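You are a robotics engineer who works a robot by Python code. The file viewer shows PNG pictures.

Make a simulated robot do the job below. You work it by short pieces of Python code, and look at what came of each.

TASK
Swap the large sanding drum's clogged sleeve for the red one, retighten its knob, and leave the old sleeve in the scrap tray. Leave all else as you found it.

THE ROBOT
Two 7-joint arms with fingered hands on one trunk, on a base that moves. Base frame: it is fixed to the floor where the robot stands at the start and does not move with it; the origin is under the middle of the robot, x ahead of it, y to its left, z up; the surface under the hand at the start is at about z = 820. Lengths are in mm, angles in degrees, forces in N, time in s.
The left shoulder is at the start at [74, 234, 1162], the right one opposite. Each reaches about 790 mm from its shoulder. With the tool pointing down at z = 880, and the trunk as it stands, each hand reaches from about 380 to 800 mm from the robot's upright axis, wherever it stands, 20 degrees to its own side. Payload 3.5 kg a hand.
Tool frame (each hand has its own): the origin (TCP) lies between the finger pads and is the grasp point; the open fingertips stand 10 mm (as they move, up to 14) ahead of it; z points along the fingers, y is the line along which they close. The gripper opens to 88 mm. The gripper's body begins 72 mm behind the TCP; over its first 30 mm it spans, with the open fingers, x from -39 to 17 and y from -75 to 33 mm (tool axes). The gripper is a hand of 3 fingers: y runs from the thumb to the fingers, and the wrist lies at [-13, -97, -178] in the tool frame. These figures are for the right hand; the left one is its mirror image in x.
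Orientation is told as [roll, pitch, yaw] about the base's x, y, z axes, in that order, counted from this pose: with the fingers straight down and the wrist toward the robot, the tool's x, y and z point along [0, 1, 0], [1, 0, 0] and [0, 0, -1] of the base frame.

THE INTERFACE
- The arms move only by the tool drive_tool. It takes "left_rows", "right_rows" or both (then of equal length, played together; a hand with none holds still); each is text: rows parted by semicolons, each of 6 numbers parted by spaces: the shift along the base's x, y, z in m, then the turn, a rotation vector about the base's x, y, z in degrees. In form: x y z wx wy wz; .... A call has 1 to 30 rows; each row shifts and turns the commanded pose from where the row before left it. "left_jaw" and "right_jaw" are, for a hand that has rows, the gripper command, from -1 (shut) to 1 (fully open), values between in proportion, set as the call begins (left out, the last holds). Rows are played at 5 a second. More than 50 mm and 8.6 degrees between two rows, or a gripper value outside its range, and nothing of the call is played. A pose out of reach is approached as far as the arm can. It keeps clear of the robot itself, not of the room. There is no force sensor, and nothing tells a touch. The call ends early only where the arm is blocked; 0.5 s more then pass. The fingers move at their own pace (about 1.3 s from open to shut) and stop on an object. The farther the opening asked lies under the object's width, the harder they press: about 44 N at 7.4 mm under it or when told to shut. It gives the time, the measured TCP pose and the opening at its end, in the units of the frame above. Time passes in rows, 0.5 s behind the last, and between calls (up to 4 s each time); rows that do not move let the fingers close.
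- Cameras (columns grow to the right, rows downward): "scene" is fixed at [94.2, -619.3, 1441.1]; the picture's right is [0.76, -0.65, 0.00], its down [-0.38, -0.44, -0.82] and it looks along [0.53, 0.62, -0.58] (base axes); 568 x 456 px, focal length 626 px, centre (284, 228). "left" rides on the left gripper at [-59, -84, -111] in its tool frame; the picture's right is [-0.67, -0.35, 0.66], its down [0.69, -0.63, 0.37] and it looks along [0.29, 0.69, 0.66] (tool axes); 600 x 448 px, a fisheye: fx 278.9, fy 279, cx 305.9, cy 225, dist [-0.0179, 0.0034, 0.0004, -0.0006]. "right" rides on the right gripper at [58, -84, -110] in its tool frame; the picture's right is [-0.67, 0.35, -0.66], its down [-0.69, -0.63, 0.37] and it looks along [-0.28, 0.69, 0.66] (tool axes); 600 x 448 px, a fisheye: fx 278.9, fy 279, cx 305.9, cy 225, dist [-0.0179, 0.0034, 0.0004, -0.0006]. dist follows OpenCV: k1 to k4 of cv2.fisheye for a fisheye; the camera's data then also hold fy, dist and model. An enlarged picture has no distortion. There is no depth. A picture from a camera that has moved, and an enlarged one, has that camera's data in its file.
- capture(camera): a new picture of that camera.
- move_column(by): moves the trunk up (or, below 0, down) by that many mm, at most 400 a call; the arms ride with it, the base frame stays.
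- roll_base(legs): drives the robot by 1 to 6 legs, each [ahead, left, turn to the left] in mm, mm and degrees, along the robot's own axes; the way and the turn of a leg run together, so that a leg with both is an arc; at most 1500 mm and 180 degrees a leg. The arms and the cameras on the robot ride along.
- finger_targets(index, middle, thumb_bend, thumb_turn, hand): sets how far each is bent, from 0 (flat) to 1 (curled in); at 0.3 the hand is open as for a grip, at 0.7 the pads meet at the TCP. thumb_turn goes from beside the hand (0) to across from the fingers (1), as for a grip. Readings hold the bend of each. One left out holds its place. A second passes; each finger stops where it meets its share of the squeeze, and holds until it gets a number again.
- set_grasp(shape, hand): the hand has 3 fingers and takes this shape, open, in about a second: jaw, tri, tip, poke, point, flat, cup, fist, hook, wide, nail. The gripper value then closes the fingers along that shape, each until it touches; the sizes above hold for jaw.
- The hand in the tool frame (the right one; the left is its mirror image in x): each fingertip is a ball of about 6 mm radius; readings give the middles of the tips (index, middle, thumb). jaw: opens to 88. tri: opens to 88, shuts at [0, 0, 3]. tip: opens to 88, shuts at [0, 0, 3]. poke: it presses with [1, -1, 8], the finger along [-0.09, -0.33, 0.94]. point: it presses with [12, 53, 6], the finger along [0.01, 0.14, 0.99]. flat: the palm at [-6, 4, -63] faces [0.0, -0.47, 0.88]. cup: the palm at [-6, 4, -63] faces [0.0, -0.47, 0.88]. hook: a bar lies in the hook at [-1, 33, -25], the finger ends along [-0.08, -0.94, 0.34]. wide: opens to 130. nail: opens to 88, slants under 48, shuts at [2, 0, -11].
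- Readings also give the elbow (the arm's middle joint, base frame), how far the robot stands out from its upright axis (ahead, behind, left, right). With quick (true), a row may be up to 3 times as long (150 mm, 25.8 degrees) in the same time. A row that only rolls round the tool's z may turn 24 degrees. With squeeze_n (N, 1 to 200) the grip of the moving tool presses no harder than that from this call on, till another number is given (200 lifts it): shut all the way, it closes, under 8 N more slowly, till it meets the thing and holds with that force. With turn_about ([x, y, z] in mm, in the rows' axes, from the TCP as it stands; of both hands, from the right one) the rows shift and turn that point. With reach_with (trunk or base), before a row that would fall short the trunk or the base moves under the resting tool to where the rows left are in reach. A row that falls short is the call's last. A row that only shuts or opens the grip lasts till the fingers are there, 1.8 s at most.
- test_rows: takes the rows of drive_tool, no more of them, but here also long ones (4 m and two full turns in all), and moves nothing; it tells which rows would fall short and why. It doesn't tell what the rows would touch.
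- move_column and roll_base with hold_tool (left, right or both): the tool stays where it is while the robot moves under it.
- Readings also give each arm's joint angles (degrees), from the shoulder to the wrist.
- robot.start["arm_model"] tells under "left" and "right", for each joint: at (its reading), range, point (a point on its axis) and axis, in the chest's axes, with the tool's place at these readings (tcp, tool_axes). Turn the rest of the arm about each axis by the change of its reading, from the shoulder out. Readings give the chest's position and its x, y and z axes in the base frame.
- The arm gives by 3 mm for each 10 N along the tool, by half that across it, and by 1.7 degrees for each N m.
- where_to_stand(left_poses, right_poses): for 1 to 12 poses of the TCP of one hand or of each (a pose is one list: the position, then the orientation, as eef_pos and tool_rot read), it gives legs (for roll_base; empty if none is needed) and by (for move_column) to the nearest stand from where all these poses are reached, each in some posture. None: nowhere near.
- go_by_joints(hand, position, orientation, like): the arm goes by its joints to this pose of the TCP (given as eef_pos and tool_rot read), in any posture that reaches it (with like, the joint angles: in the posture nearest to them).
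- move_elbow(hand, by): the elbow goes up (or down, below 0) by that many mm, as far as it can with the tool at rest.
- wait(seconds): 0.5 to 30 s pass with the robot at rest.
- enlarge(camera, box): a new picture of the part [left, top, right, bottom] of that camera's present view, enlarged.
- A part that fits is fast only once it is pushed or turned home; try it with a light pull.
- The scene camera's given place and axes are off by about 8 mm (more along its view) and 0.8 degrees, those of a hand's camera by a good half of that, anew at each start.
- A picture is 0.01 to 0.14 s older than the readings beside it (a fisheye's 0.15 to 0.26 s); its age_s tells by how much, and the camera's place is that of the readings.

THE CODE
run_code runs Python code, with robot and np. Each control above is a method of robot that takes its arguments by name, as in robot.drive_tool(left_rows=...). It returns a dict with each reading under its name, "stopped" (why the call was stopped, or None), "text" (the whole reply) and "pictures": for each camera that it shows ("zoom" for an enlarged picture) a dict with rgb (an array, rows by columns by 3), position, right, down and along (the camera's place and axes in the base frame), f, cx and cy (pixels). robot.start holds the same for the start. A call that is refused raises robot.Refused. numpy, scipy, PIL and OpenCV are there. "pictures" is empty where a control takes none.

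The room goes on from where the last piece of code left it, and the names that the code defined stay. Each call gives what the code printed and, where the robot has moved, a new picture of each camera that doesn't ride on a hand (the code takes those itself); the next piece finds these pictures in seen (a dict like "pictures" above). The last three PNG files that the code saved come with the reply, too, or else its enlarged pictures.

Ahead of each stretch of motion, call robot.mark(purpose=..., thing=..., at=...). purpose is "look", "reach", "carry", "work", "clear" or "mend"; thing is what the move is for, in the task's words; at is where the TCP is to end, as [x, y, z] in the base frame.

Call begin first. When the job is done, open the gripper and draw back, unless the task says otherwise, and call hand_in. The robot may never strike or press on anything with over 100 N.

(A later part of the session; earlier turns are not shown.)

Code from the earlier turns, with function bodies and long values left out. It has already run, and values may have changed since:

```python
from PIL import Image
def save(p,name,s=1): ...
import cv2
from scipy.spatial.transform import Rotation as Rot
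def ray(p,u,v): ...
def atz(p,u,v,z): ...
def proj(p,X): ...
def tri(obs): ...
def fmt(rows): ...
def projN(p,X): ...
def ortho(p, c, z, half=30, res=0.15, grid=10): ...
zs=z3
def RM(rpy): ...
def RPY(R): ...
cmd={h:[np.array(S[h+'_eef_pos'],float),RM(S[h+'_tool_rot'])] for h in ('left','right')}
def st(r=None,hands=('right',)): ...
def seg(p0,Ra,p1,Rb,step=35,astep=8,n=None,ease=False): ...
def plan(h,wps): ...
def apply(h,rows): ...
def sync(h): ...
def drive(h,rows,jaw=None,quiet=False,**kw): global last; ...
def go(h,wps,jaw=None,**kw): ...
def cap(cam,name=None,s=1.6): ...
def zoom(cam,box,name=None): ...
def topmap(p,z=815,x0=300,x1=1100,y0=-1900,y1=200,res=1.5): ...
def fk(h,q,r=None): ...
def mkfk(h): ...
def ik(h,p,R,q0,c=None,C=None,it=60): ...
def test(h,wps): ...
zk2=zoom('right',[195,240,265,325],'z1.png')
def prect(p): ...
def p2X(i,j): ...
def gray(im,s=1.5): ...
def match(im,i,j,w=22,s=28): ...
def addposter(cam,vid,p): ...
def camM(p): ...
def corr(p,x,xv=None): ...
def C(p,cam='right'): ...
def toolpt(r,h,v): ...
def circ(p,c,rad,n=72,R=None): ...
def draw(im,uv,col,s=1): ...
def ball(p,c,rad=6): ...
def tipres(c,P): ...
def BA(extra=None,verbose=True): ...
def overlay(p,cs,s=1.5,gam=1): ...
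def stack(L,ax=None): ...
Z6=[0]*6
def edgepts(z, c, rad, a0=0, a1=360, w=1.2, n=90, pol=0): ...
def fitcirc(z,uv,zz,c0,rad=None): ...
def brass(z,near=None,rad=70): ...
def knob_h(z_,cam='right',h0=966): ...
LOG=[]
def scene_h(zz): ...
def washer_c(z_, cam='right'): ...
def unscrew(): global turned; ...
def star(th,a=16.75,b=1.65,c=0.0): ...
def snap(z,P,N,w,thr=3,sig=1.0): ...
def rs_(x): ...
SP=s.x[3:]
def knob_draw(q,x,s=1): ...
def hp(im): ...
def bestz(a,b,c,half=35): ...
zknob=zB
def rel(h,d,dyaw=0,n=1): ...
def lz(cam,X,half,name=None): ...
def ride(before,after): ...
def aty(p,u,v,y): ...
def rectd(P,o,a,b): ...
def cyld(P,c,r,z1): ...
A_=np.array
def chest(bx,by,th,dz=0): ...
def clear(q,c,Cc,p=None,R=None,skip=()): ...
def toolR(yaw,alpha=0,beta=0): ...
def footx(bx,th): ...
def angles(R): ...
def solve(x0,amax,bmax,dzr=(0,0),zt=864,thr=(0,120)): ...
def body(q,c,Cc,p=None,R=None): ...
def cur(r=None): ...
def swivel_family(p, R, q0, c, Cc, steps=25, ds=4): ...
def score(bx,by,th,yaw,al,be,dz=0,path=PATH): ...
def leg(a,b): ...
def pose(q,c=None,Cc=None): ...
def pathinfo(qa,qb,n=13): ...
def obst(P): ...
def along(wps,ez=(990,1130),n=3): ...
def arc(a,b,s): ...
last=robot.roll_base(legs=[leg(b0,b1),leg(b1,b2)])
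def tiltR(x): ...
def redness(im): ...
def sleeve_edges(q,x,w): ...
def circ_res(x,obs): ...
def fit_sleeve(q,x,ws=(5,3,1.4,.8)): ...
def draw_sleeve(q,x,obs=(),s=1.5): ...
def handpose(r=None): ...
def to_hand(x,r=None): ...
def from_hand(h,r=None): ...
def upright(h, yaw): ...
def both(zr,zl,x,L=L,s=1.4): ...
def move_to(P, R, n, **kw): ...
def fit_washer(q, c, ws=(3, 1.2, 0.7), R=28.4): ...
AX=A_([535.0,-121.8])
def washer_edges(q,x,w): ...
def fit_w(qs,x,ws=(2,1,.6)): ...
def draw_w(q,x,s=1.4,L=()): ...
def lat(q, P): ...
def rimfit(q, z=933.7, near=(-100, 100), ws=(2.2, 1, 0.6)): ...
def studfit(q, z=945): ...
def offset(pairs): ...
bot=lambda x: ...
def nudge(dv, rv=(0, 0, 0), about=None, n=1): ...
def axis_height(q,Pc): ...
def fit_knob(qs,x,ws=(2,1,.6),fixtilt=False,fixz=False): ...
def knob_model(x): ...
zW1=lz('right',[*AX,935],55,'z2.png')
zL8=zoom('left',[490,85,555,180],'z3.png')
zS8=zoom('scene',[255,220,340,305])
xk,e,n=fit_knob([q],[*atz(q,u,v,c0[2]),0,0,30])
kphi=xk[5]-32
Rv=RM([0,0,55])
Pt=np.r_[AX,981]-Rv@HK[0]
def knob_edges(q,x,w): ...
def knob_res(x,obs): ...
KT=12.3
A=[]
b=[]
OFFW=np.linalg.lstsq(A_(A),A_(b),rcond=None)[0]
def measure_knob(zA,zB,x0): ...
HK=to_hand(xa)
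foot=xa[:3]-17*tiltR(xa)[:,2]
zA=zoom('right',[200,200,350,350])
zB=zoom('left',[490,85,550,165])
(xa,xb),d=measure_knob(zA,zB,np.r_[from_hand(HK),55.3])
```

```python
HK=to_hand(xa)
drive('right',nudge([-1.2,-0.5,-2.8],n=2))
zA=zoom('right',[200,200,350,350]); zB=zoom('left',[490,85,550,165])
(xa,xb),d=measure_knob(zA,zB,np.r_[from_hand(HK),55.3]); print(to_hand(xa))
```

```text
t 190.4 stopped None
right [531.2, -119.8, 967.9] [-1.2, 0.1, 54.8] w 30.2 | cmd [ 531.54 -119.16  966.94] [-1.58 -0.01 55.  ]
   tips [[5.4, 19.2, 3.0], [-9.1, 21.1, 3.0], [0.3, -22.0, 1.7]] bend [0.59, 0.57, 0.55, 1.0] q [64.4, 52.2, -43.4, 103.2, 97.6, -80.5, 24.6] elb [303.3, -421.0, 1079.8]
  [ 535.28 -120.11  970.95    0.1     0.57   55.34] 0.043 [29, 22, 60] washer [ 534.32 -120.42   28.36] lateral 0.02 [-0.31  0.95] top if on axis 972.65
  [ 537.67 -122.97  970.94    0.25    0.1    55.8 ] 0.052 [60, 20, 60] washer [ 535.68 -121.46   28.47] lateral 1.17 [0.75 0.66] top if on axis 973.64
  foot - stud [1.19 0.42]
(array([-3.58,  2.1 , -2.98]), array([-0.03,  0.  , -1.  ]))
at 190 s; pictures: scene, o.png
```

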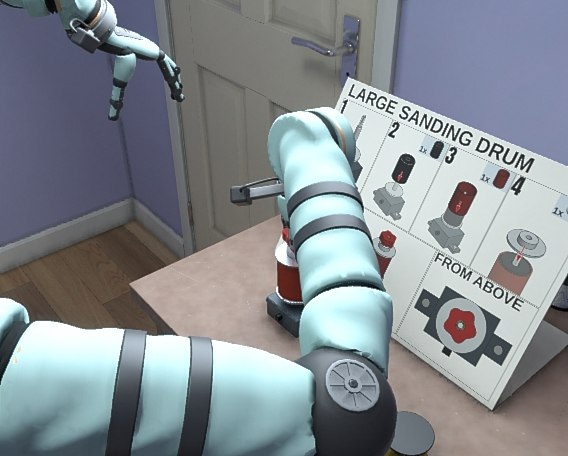

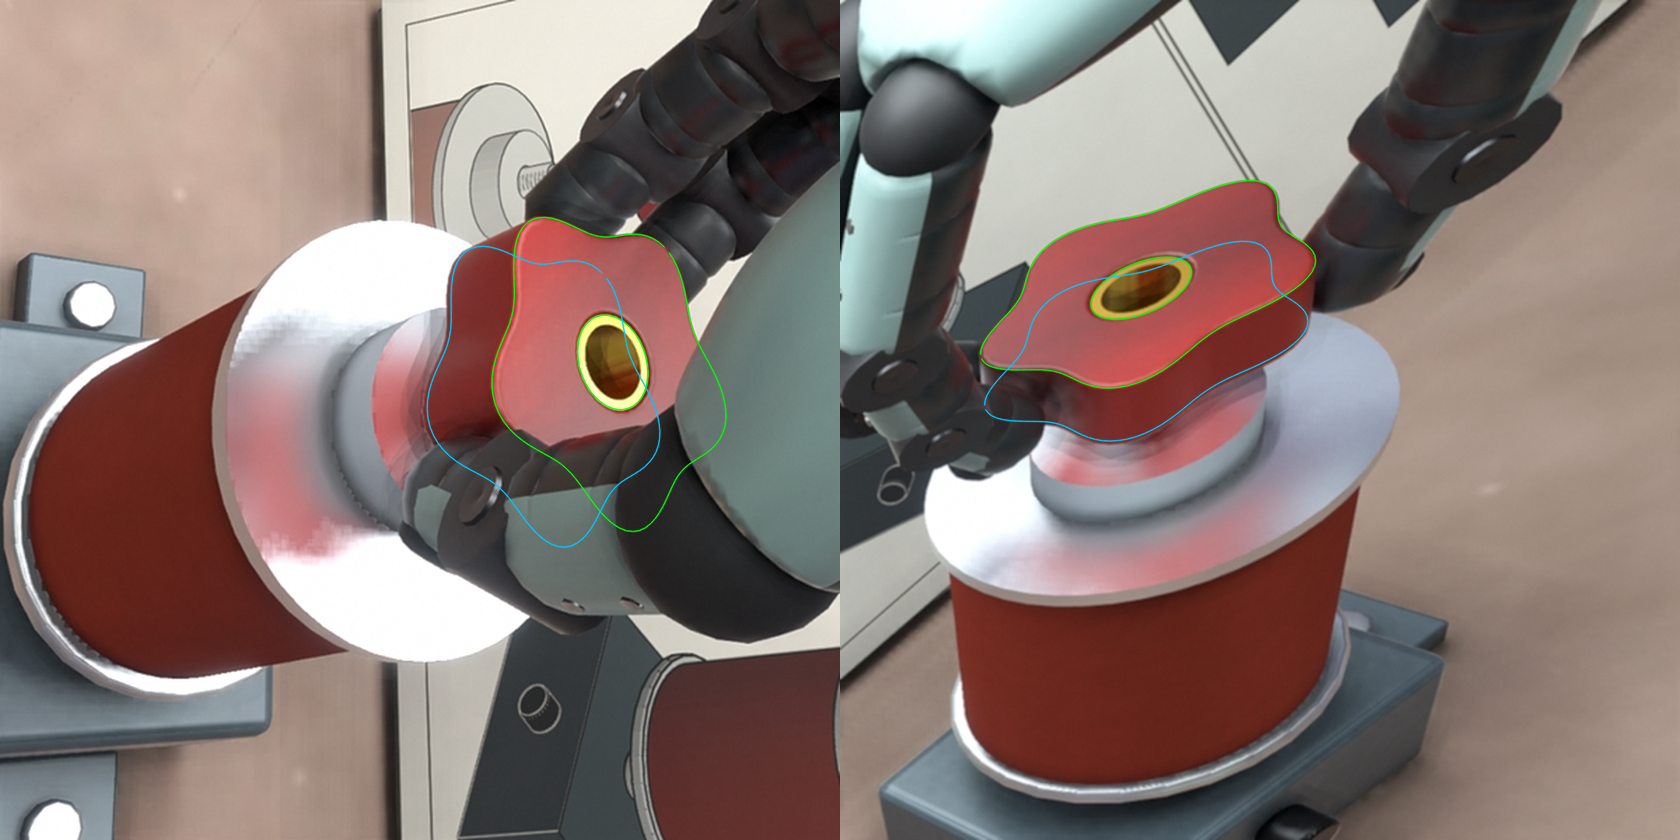

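```python
drive('right',nudge([-1.1,-0.4,0],n=1))
zA=zoom('right',[200,200,350,350]); zB=zoom('left',[490,85,550,165])
(xa,xb),d=measure_knob(zA,zB,np.r_[from_hand(HK),55.3]); print(to_hand(xa))
```

```text
t 190.9 stopped None
right [529.1, -120.1, 968.0] [-1.2, 0.0, 54.9] w 30.2 | cmd [ 530.44 -119.56  966.94] [-1.58 -0.01 55.  ]
   tips [[5.4, 19.2, 3.0], [-9.1, 21.1, 3.0], [0.3, -22.0, 1.7]] bend [0.59, 0.57, 0.55, 1.0] q [64.3, 52.5, -43.3, 103.4, 97.7, -80.5, 24.7] elb [306.0, -422.1, 1082.5]
  [ 534.71 -120.97  971.69    0.18    0.56   55.44] 0.035 [29, 23, 60] washer [ 534.45 -121.47   28.67] lateral 0.45 [-0.32  0.95] top if on axis 972.8
  [ 536.47 -122.76  970.12    0.23    0.12   55.92] 0.058 [60, 19, 60] washer [ 535.54 -121.58   28.44] lateral 0.58 [0.75 0.66] top if on axis 971.91
  foot - stud [0.27 0.57]
(array([-5.17,  2.52, -3.59]), array([-0.03,  0.  , -1.  ]))
at 191 s; pictures: scene, o.png
```

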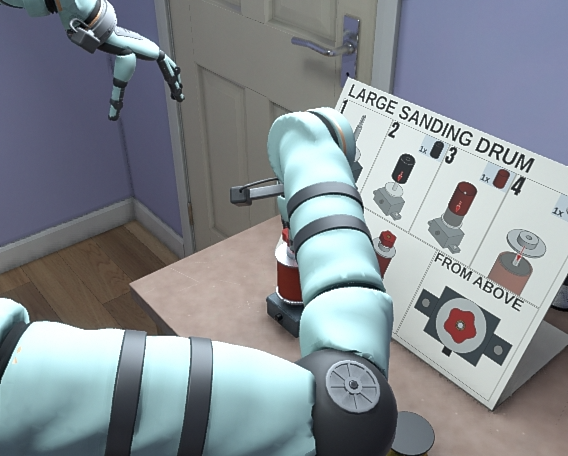

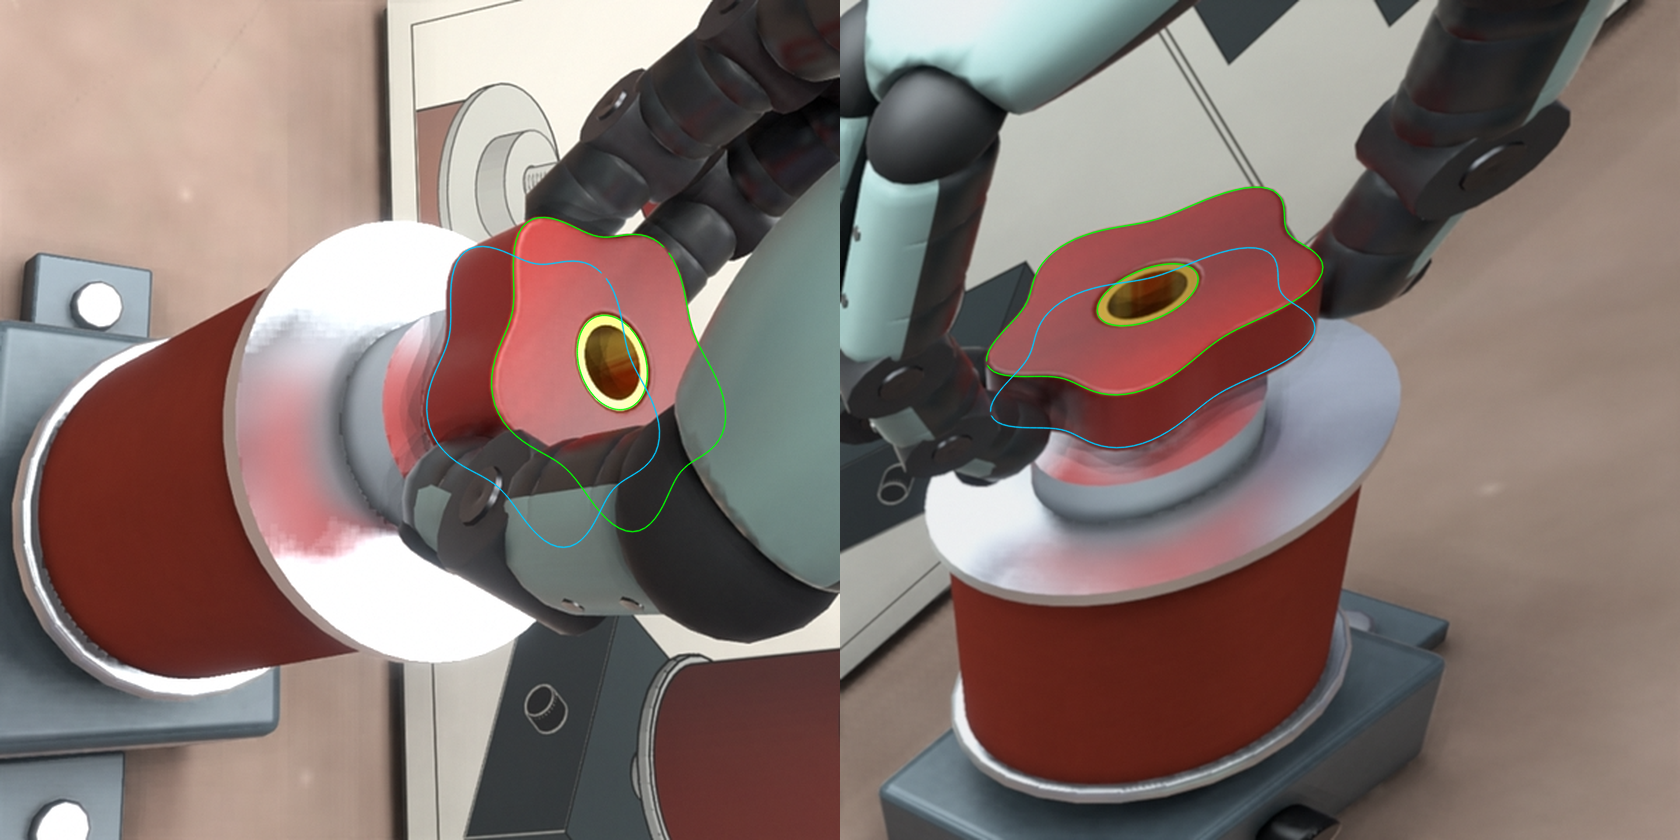

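```python
drive('right',nudge([-0.1,-0.4,-5],n=3))
zA=zoom('right',[200,200,350,350]); zB=zoom('left',[490,85,550,165])
(xa,xb),d=measure_knob(zA,zB,np.r_[from_hand(HK),55.3]); print(to_hand(xa))
```

```text
t 191.8 stopped None
right [530.2, -120.1, 963.0] [-1.3, 0.0, 54.9] w 30.2 | cmd [ 530.34 -119.96  961.94] [-1.58 -0.01 55.  ]
   tips [[5.4, 19.2, 3.0], [-9.1, 21.1, 3.0], [-0.3, -20.8, 2.1]] bend [0.58, 0.56, 0.55, 1.0] q [63.7, 52.4, -43.4, 103.6, 97.0, -80.0, 24.4] elb [302.2, -419.1, 1077.6]
  [ 535.89 -120.55  967.05    0.13   -0.2    55.94] 0.039 [28, 15, 60] washer [ 535.24 -120.89   28.53] lateral 0.09 [-0.32  0.95] top if on axis 968.45
  [ 536.48 -123.12  966.16   -0.18   -0.6    56.34] 0.061 [59, 6, 60] washer [ 535.59 -121.33   28.47] lateral 0.24 [0.76 0.66] top if on axis 968.41
  foot - stud [0.19 0.15]
(array([-5.  ,  2.91, -3.93]), array([-0.02, -0.  , -1.  ]))
at 192 s; pictures: scene, o.png
```

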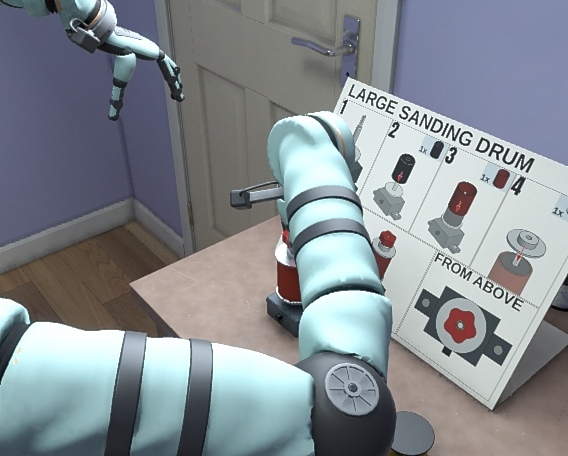

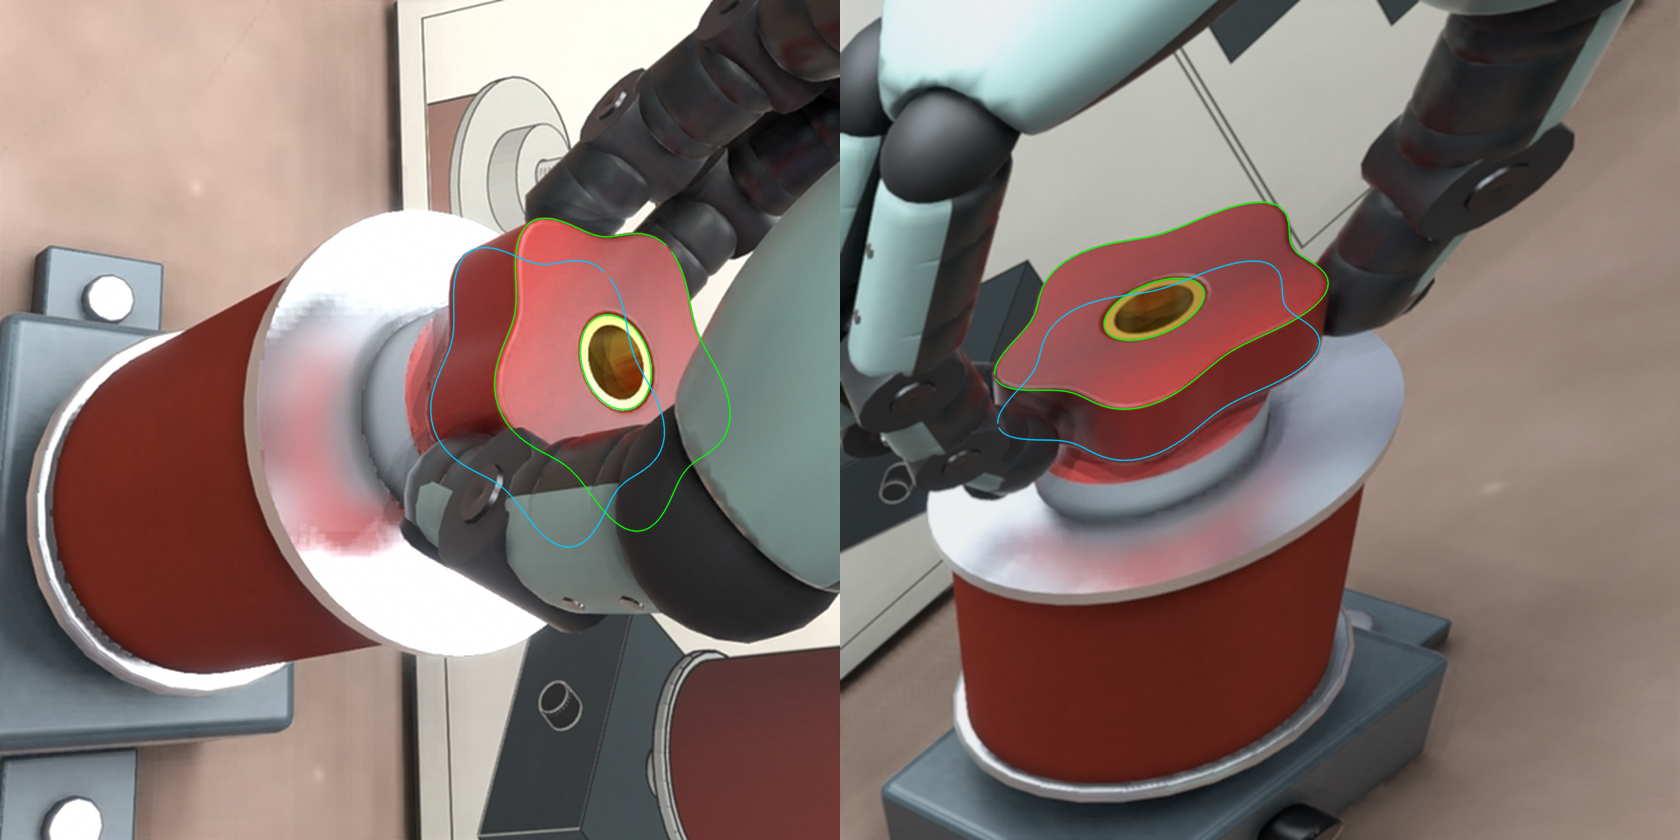

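```python
off=A_([3.5,-1.4,0]); pc,Rc=cmd['right']; ax=pc+off; W=[]
for k in range(1,18):
    Rz=Rot.from_euler('z',-135*k/17,degrees=True).as_matrix(); W.append((ax-Rz@off-[0,0,1.6*min(1,k/8)],Rz@Rc,dict(n=1)))
test('right',W)
go('right',W)
zS9=zoom('scene',[255,220,340,305],'z1.png'); print(scene_h(zS9))
zA=zoom('right',[200,200,350,350],'z2.png')
```

```text
every row is in reach
t 195.7 stopped None
right [538.0, -120.9, 960.1] [-1.7, -0.1, -80.0] w 28.6 | cmd [ 537.31 -119.87  960.34] [ -1.58  -0.01 -80.  ]
   tips [[5.6, 19.1, 3.7], [-10.4, 21.4, 3.2], [-0.3, -20.8, 2.1]] bend [0.58, 0.56, 0.56, 1.0] q [123.9, 25.4, -124.6, 79.8, 140.0, -100.0, 173.5] elb [349.7, -210.5, 1291.7]
(np.float64(968.15), -1.3, 794.0)
at 196 s; pictures: scene, z1.png, z2.png
```

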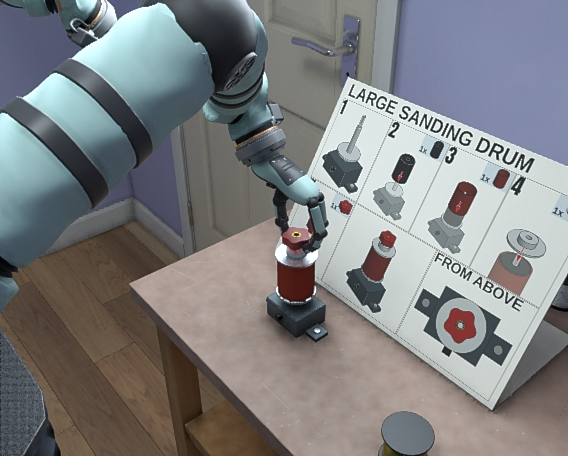

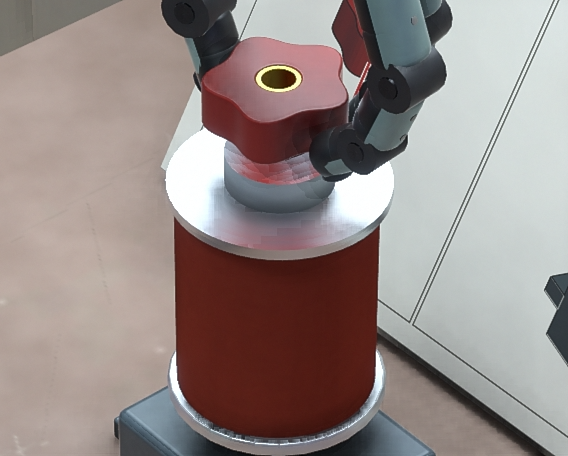

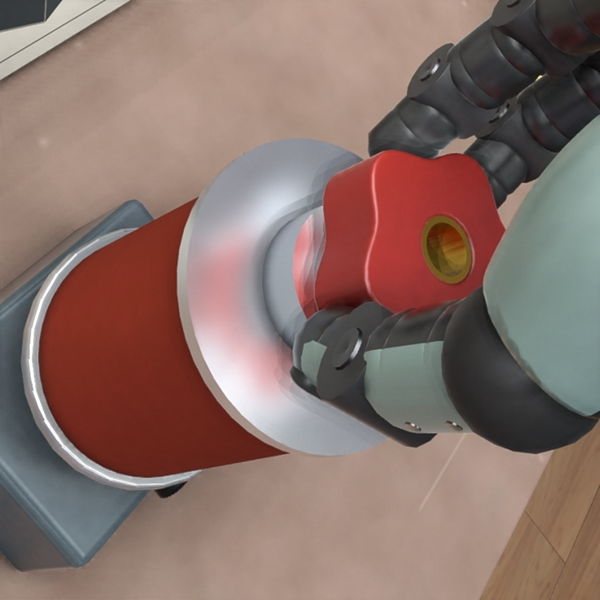

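```python
AXC=A_([534.5,-121.8]); top=968.15; TL=[]
def lobes_scene(zz,h):
    q=C(zz,'scene'); u,v,a=brass(zz,(278,85),45); c0=atz(q,u,v,h); best=None
    for ph in range(0,72,12):
        try: r_=fit_knob([q],[*c0,0,0,ph],ws=(1.5,.8),fixtilt=True,fixz=True)
        except Exception: continue
        if best is None or r_[2][0]>best[2][0]: best=r_
    return round(best[0][5]%72,1)
def screw(y0=137,y1=-79,sq=20,n=7):
    global top
    zg=top-3.5
    drive('right',[Z6]+plan('right',[([*AXC,zg],[0,0,28],dict(n=7)),([*AXC,zg],[0,0,y0],dict(n=6))]),jaw=0.2,quiet=True)
    za=zoom('right',[200,200,350,350])
    drive('right',[Z6],jaw=-0.7,quiet=True,squeeze_n=sq)
    ym=(y0+y1)/2
    go('right',[([*AXC,zg-1],[0,0,ym],dict(n=n)),([*AXC,zg-1.5],[0,0,y1],dict(n=n+1))])
    zz=zoom('scene',[255,220,340,305]); zb=zoom('right',[200,200,350,350]); h=scene_h(zz); print('height',h,'drop',round(top-h[0],2),'lobe',lobes_scene(zz,h[0]))
    TL.append((h[0],za,zb,zz)); drop=top-h[0]; top=h[0]; return drop,za,zb,zz
print(lobes_scene(zS9,968.15))
dr,za_,zb_,zz_=screw()
Image.fromarray(np.hstack([za_['rgb'],zb_['rgb']])).save('o.png'); save(zz_,'z1.png')
```

```text
71.7
t 204.9 stopped None
right [534.5, -123.1, 963.5] [-0.1, -0.1, -79.0] w 27.0 | cmd [ 534.5  -121.8   963.15] [  0.   0. -79.]
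   tips [[6.2, 21.7, 2.6], [-9.8, 20.4, 3.1], [1.3, -21.1, 2.1]] bend [0.57, 0.58, 0.56, 1.0] q [127.3, 26.2, -126.8, 84.0, 138.7, -95.8, 173.4] elb [341.7, -214.2, 1306.2]
height (np.float64(967.55), 0.8, 704.5) drop 0.6 lobe 15.0
at 205 s; pictures: scene, o.png, z1.png
```

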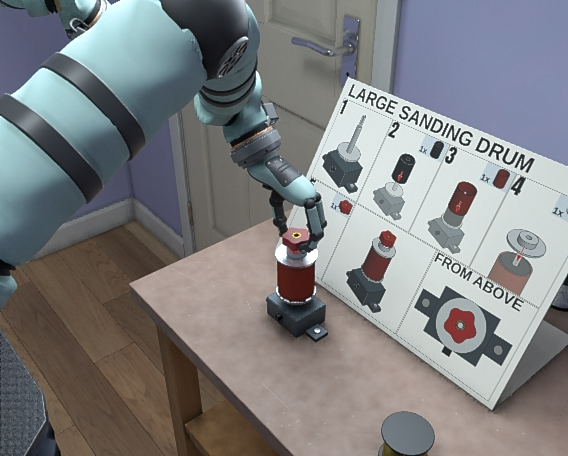

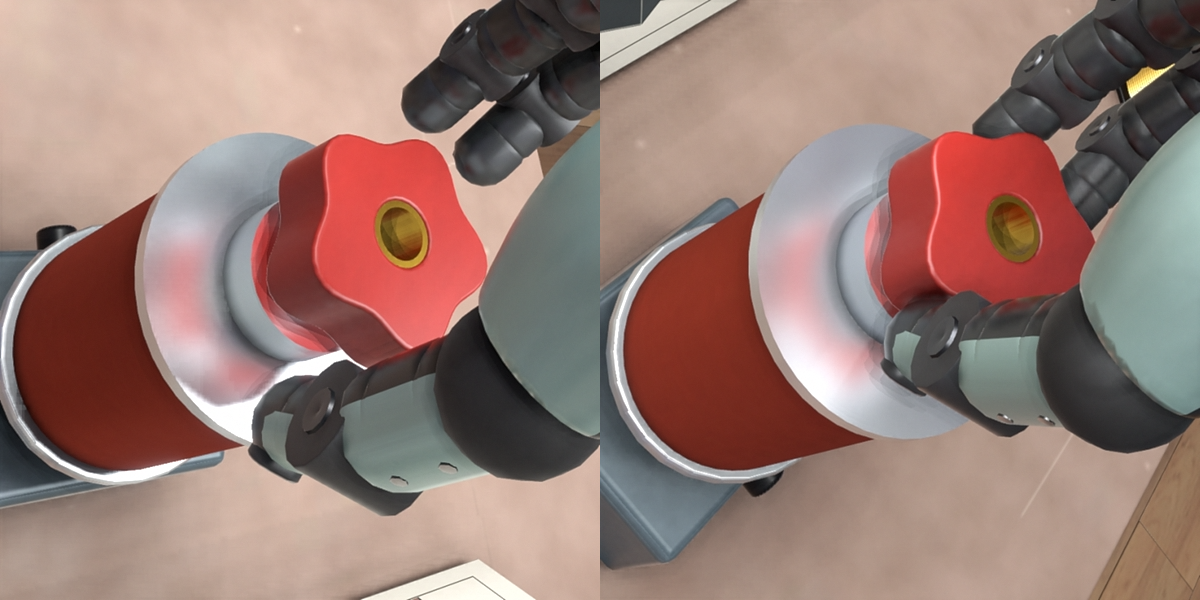

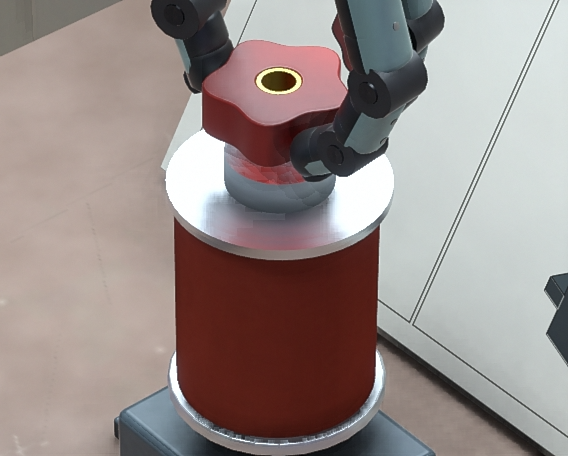

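```python
def phase(zb,h):
    q=C(zb); w_=fit_washer(q,np.r_[AX,937.])[0]; u,v,a=brass(zb,proj(q,[*w_[:2],h]),70); c0=atz(q,u,v,h); best=None
    for ph in range(0,72,9):
        try: r_=fit_knob([q],[*c0,0,0,ph],ws=(1.5,.7),fixtilt=True,fixz=True)
        except Exception: continue
        sc=sum(r_[2])/(r_[1]+.03)
        if best is None or sc>best[0]: best=(sc,r_)
    return round(best[1][0][5]%72,1),round(best[1][1],2)
lobes_scene=lambda zz,h:None
print(phase(za_,968),phase(zb_,967.5))
ims=[]
for k in range(4):
    dr,za_,zb_,zz_=screw(); print('phase',phase(za_,top+dr),phase(zb_,top)); ims.append(zb_['rgb'])
    if dr<.35 or dr>1.3 or last['stopped'] or top<964.4: break
Image.fromarray(np.hstack(ims)).resize((400*len(ims),400)).save('o.png'); save(zz_,'z1.png')
```

```text
(np.float64(70.5), np.float64(0.06)) (np.float64(2.0), np.float64(0.06))
t 214.4 stopped None
right [535.7, -123.2, 962.5] [0.1, 0.0, -78.8] w 27.0 | cmd [ 534.5  -121.8   962.55] [  0.   0. -79.]
   tips [[6.6, 19.4, 2.8], [-8.8, 20.6, 3.3], [1.9, -20.9, 1.5]] bend [0.57, 0.57, 0.55, 1.0] q [127.4, 25.7, -127.5, 83.7, 138.7, -94.9, 172.5] elb [342.7, -209.7, 1305.7]
height (np.float64(966.74), 0.0, 685.0) drop 0.81 lobe None
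phase (np.float64(1.3), np.float64(0.12)) (np.float64(2.7), np.float64(0.08))
t 223.8 stopped None
right [534.2, -122.7, 962.5] [0.0, -0.1, -79.0] w 25.6 | cmd [ 534.5  -121.8   961.74] [  0.   0. -79.]
   tips [[6.0, 20.8, 3.3], [-10.0, 20.2, 4.1], [1.1, -20.8, 2.3]] bend [0.56, 0.57, 0.55, 1.0] q [127.3, 25.6, -127.5, 83.7, 138.9, -95.0, 172.8] elb [343.7, -206.1, 1304.6]
height (np.float64(966.06), 0.2, 730.5) drop 0.68 lobe None
phase (np.float64(3.8), np.float64(0.1)) (np.float64(23.8), np.float64(0.05))
t 233.8 stopped None
right [532.5, -123.5, 961.1] [0.1, 0.2, -78.8] w 26.0 | cmd [ 534.5  -121.8   961.06] [  0.   0. -79.]
   tips [[6.1, 21.1, 2.7], [-9.3, 17.7, 2.8], [1.6, -21.3, 2.2]] bend [0.56, 0.59, 0.56, 1.0] q [126.2, 25.6, -127.0, 83.7, 138.0, -94.8, 173.0] elb [345.5, -210.2, 1307.3]
height (np.float64(965.26), -0.6, 705.5) drop 0.8 lobe None
phase (np.float64(2.1), np.float64(0.12)) (np.float64(8.9), np.float64(0.09))
t 242.8 stopped None
right [533.9, -123.4, 960.4] [0.3, 0.0, -79.0] w 25.2 | cmd [ 534.5  -121.8   960.26] [  0.   0. -79.]
   tips [[4.8, 21.1, 4.1], [-10.2, 18.3, 3.2], [1.0, -20.8, 1.5]] bend [0.56, 0.59, 0.56, 1.0] q [127.4, 26.1, -127.2, 84.4, 138.3, -94.9, 173.3] elb [343.5, -210.7, 1304.3]
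height (np.float64(964.58), 0.1, 726.5) drop 0.68 lobe None
phase (np.float64(7.1), np.float64(0.13)) (np.float64(12.9), np.float64(0.1))
at 243 s; pictures: scene, o.png, z1.png
```

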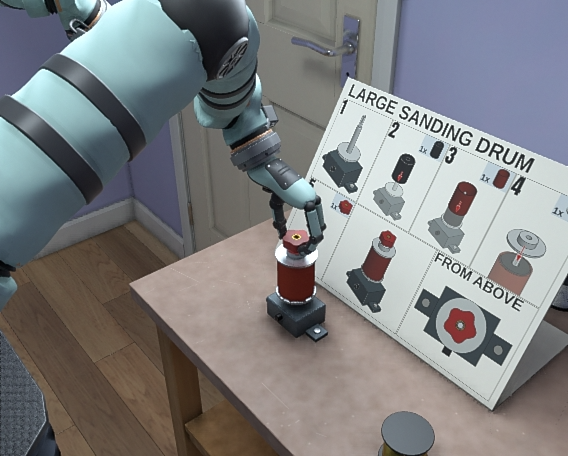

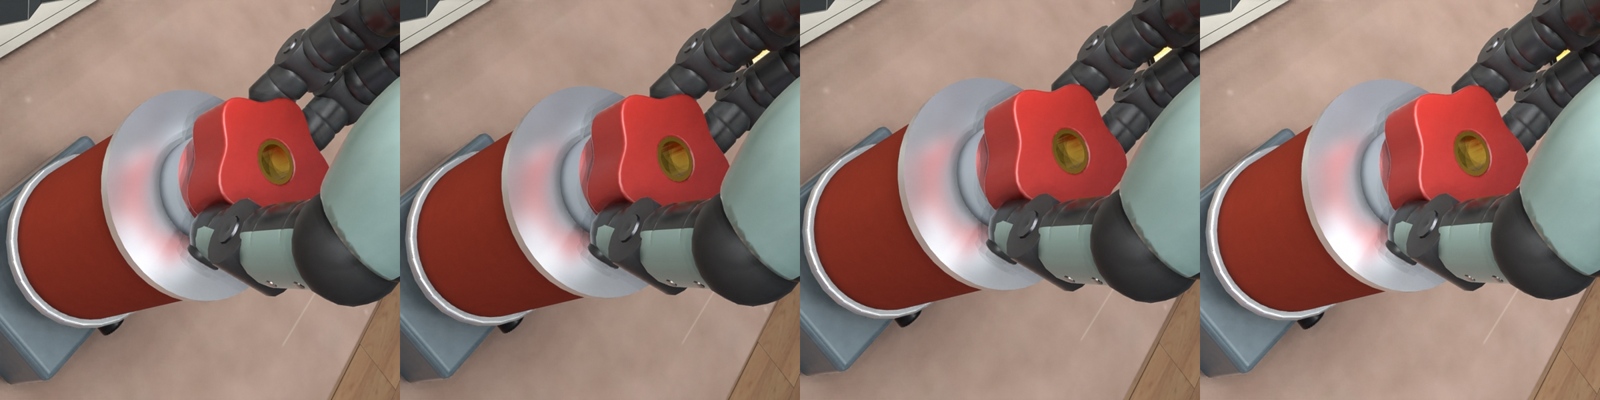

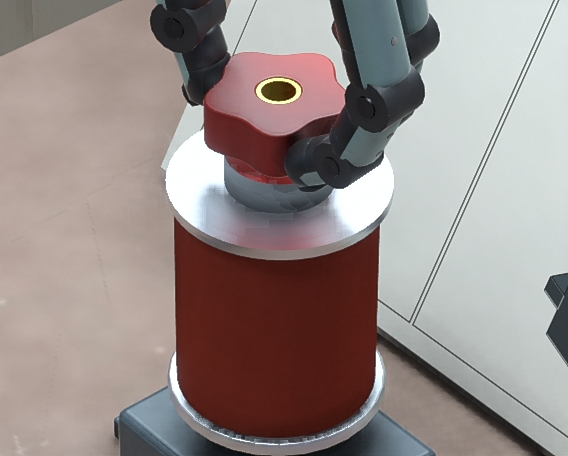

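```python
def screw(y0,y1,sq,n):
    global top
    zg=top-3.5; yc=RPY(cmd['right'][1])[2]
    drive('right',[Z6]+plan('right',[([*AXC,zg],[0,0,y0],dict(n=int(np.ceil(abs(y0-yc)/17))))]),jaw=0.2,quiet=True)
    za=zoom('right',[200,200,350,350])
    drive('right',[Z6],jaw=-1,quiet=True,squeeze_n=sq)
    go('right',[([*AXC,zg-1.2],[0,0,y1],dict(n=n))])
    zz=zoom('scene',[255,220,340,305]); zb=zoom('right',[200,200,350,350]); return za,zb,zz
za_,zb_,zz_=screw(86,-79,25,12); h=scene_h(zz_); print(h,phase(za_,top),phase(zb_,h[0])); top=h[0]
Image.fromarray(np.hstack([za_['rgb'],zb_['rgb']])).save('o.png'); Image.fromarray(np.hstack([zs['rgb'],zz_['rgb']])).save('z1.png')
```

```text
t 250.8 stopped None
right [534.2, -122.8, 960.5] [-0.3, -0.1, -78.9] w 23.4 | cmd [ 534.5  -121.8   959.88] [  0.   0. -79.]
   tips [[4.8, 20.2, 2.9], [-8.5, 19.1, 3.6], [-1.3, -20.9, 2.1]] bend [0.57, 0.58, 0.59, 1.0] q [129.2, 24.3, -130.5, 83.9, 140.5, -92.1, 170.6] elb [341.2, -198.4, 1307.2]
(np.float64(964.01), -0.3, 750.5) (np.float64(12.2), np.float64(0.11)) (np.float64(59.2), np.float64(0.11))
at 251 s; pictures: scene, o.png, z1.png
```

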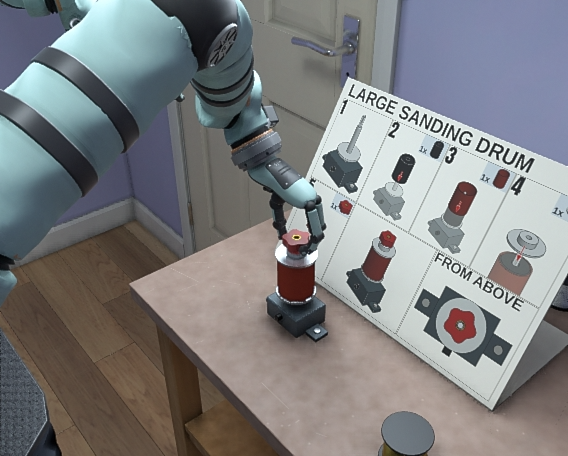

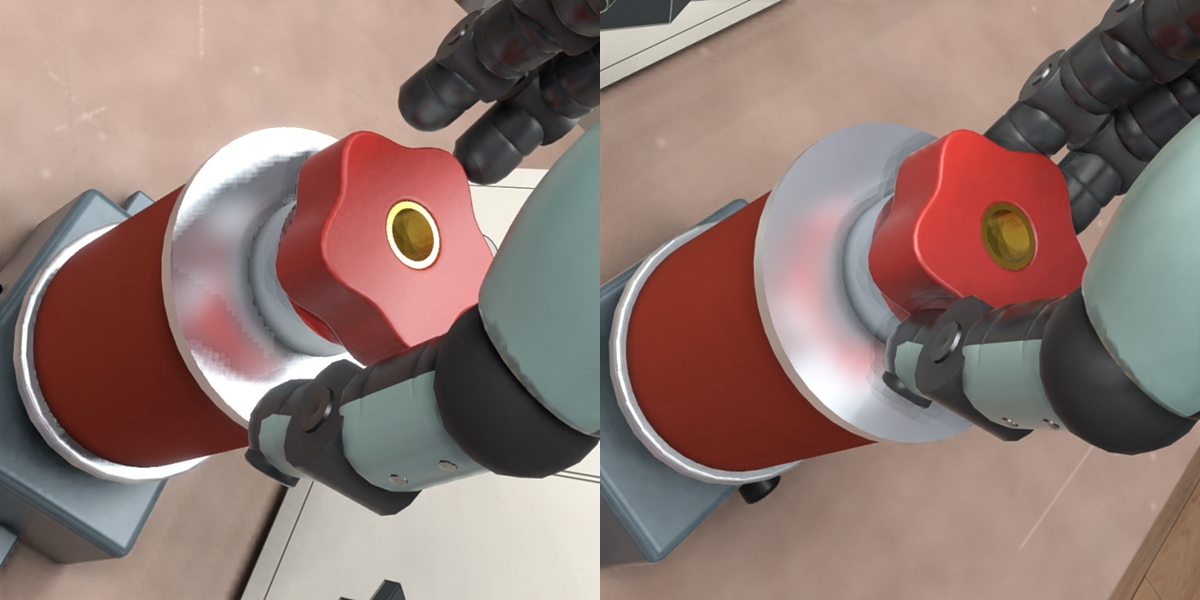

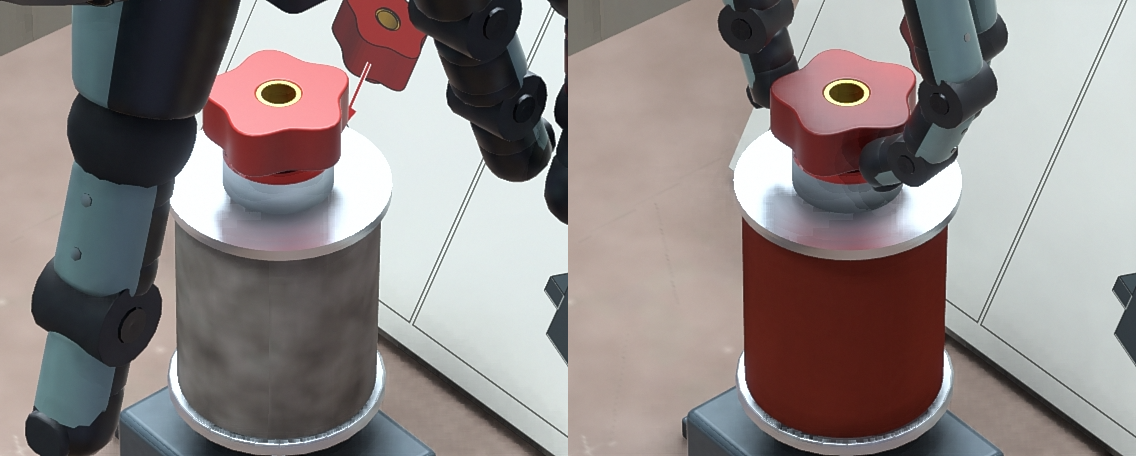

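```python
za_,zb_,zz_=screw(61,1,200,6)
def phase_now(ph0):
    zb=zoom('right',[200,200,350,350]); q=C(zb); w_=fit_washer(q,np.r_[AX,937.])[0]; u,v,a=brass(zb,proj(q,[*w_[:2],963.4]),70); c0=atz(q,u,v,963.4); out=[]
    for ph in ph0:
        r_=fit_knob([q],[*c0,0,0,ph],ws=(1.5,1,.7),fixtilt=True,fixz=True); out.append((sum(r_[2])/(r_[1]+.03),r_))
    r_=max(out,key=lambda o:o[0])[1]
    zl=zoom('left',[490,85,550,165]); ql=C(zl,'left'); u,v,a=brass(zl,proj(ql,[*AX,963.4]),70); rl=fit_knob([ql],[*atz(ql,u,v,963.4),0,0,r_[0][5]],ws=(1.5,1,.7),fixtilt=True,fixz=True)
    Image.fromarray(np.hstack([knob_draw(q,r_[0]),knob_draw(ql,rl[0])])).save('o.png')
    print('hand yaw',last['right_tool_rot'][2],'lobe',round(r_[0][5],1),round(r_[1],2),'left view',round(rl[0][5],1),round(rl[1],2),rl[2]); return r_[0][5]
print(phase(za_,964)); ph=phase_now([-5,5,15,25,35])
```

```text
t 257.5 stopped None
right [534.8, -124.4, 960.5] [-0.1, -0.2, 1.3] w 19.4 | cmd [ 534.5  -121.8   959.31] [-0.  0.  1.]
   tips [[4.1, 19.5, 2.6], [-12.1, 16.3, 3.9], [5.4, -19.9, 1.5]] bend [0.57, 0.61, 0.56, 0.98] q [122.1, 52.1, -120.3, 112.2, 76.4, -55.9, 114.0] elb [319.7, -345.6, 1303.9]
(np.float64(61.0), np.float64(0.08))
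hand yaw 1.3 lobe -14.6 0.14 left view -13.8 0.17 [43, 18, 31]
at 257 s; pictures: scene, o.png
```

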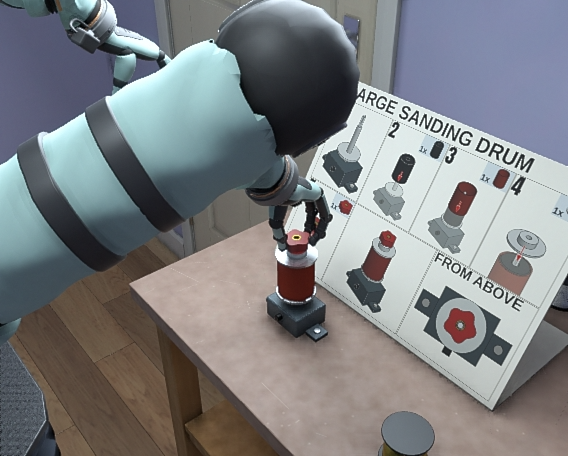

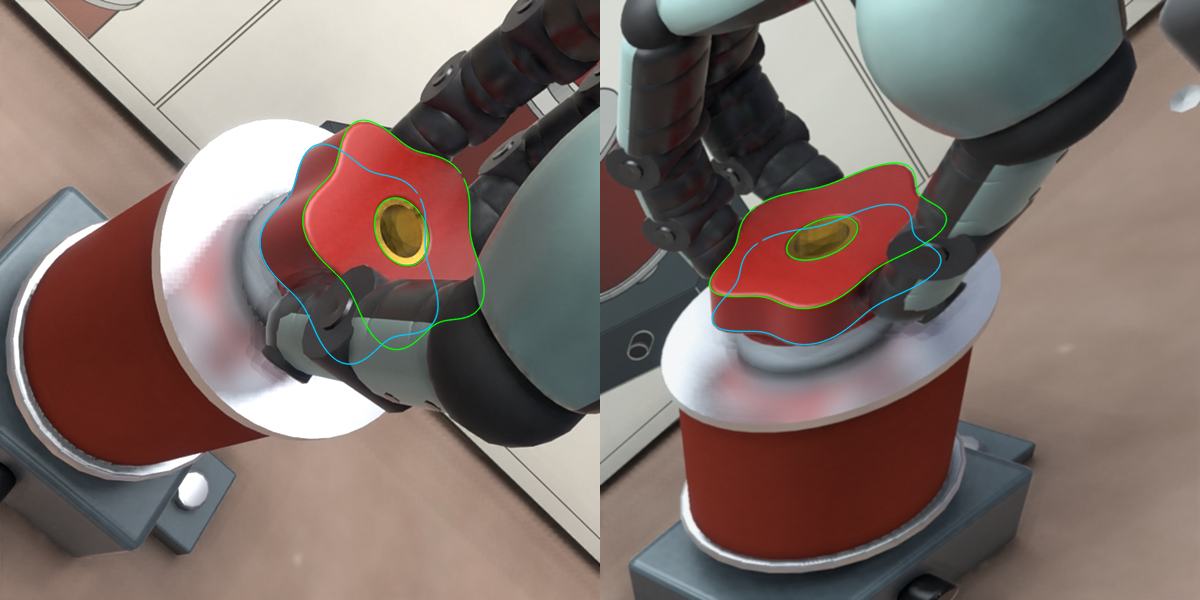

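```python
def ring(zz,c=(278.5,92)):
    # centre of the bush's dark bore, sub-pixel
    im=zz['rgb'].astype(np.float32); g=cv2.GaussianBlur(im[...,1],(0,0),.6); P=[]
    for a in np.radians(np.arange(0,360,5)):
        t=np.linspace(.55,1.0,46); u=c[0]+23*t*np.cos(a); v=c[1]+13.5*t*np.sin(a)
        s=cv2.remap(g,(u[None]-.5).astype(np.float32),(v[None]-.5).astype(np.float32),cv2.INTER_LINEAR)[0]; k=np.argmax(s[2:]-s[:-2])+1; P.append((u[k],v[k]))
    return A_(cv2.fitEllipse(A_(P,np.float32))[0])
def ring2(zz,v):
    c=A_([278.5,v])
    for _ in range(4): c=ring(zz,c)
    return c
znow=zoom('scene',[255,220,340,305])
print('start',ring2(zs,93),'now',ring2(znow,93))
for h,_,_,zz in TL: print(h,ring2(zz,93-(h-963.8)*3.3))
for t,h,zz,_ in LOG[1:]: print(t-216,h,ring2(zz,93-(h-963.8)*3.3))
Image.fromarray(np.hstack([zs['rgb'][30:230,180:380],znow['rgb'][30:230,180:380]])).resize((1200,600),Image.LANCZOS).save('o.png')
```

```text
start [278.65  93.81] now [278.64  93.96]
967.55 [278.77  81.25]
966.74 [278.69  83.91]
966.06 [278.7  86.2]
965.26 [278.66  88.74]
964.58 [278.62  91.13]
576 965.94 [278.69  87.53]
792 966.44 [278.73  85.01]
1008 967.13 [278.73  82.56]
1224 967.92 [278.78  80.09]
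1440 968.61 [278.73  77.57]
at 257 s; pictures: o.png
```

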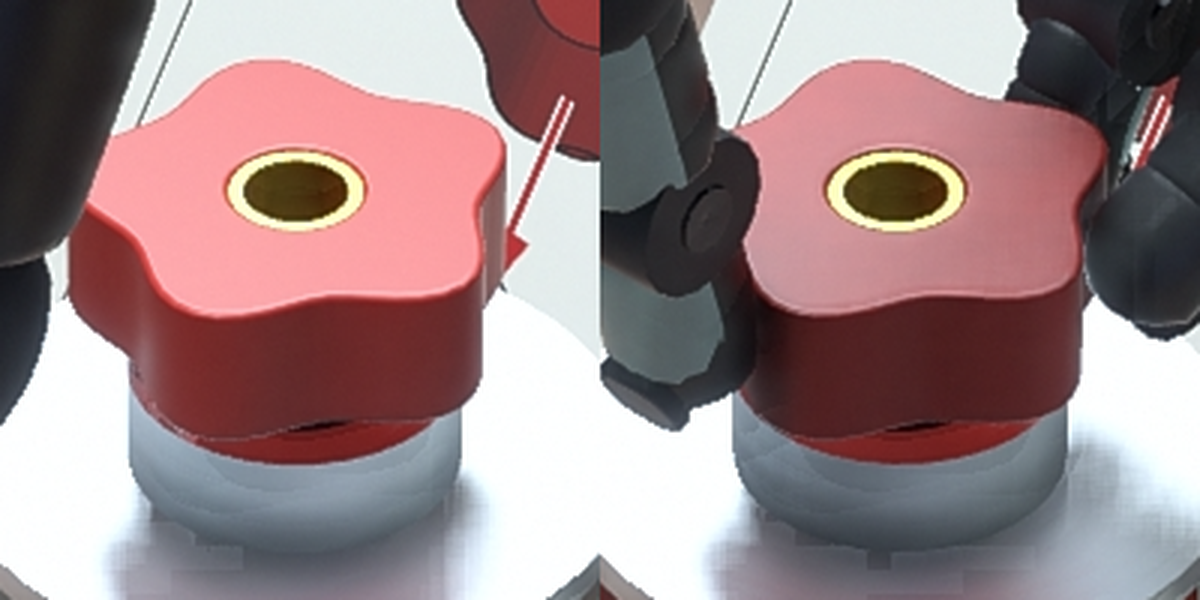

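```python
pc=cmd['right'][0]
go('right',[(pc,[0,0,-29],dict(n=5))])
ph=phase_now([-45,-35,-25,-15]); znow=zoom('scene',[255,220,340,305],'z1.png'); print(ring2(znow,94))
```

```text
t 258.9 stopped None
right [535.8, -124.7, 959.8] [0.0, -0.2, -28.7] w 19.8 | cmd [ 534.5  -121.8   959.31] [  0.   0. -29.]
   tips [[8.2, 18.5, 3.0], [-3.5, 19.2, 4.5], [-5.9, -20.4, 2.6]] bend [0.59, 0.57, 0.6, 1.0] q [127.0, 40.6, -124.1, 106.4, 95.8, -71.9, 142.7] elb [330.7, -285.4, 1323.3]
hand yaw -28.7 lobe -20.5 0.09 left view -19.8 0.08 [28, 18, 60]
[278.66  93.96]
at 259 s; pictures: scene, o.png, z1.png
```

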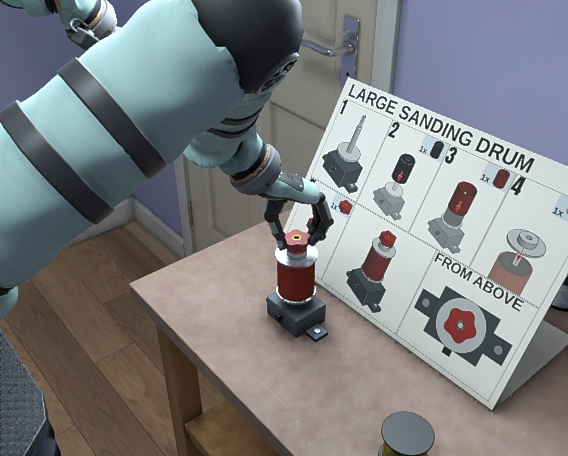

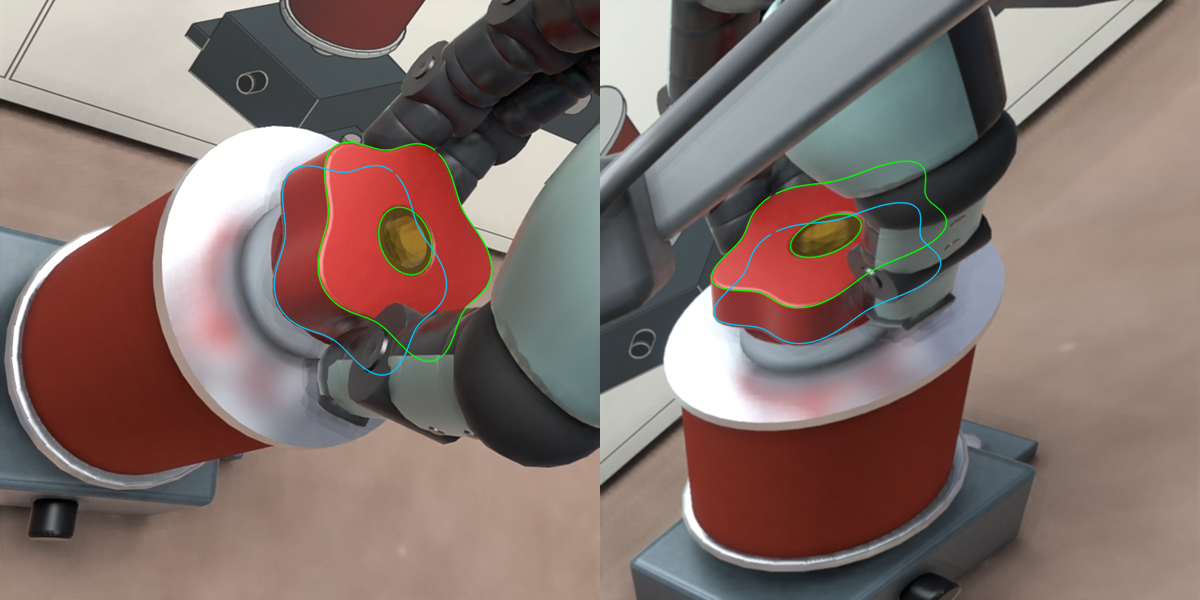

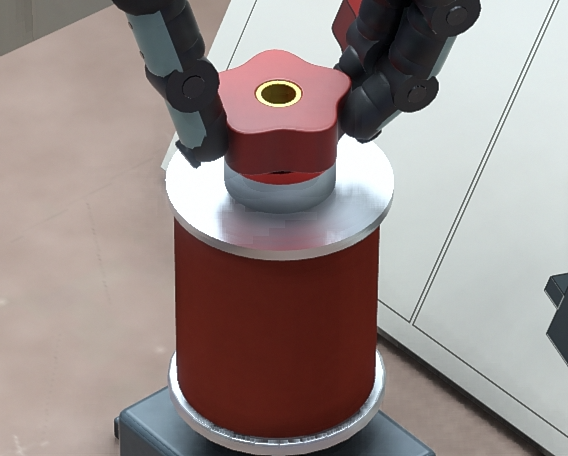

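```python
go('right',[(pc,[0,0,-41],dict(n=3))])
ph=phase_now([-45,-35,-25,-15]); znow=zoom('scene',[255,220,340,305],'z1.png'); print(ring2(znow,94))
```

```text
t 259.8 stopped None
right [532.7, -124.6, 959.1] [0.0, -0.1, -40.6] w 19.5 | cmd [ 534.5  -121.8   959.31] [  0.   0. -41.]
   tips [[4.5, 20.0, 3.3], [-12.1, 15.4, 3.1], [2.6, -20.6, 1.7]] bend [0.58, 0.61, 0.55, 0.99] q [128.2, 36.3, -125.5, 102.4, 105.6, -76.3, 150.5] elb [332.9, -262.5, 1323.4]
hand yaw -40.6 lobe -52.2 0.08 left view -60.3 0.08 [9, 5]
[278.65  94.19]
at 260 s; pictures: scene, o.png, z1.png
```

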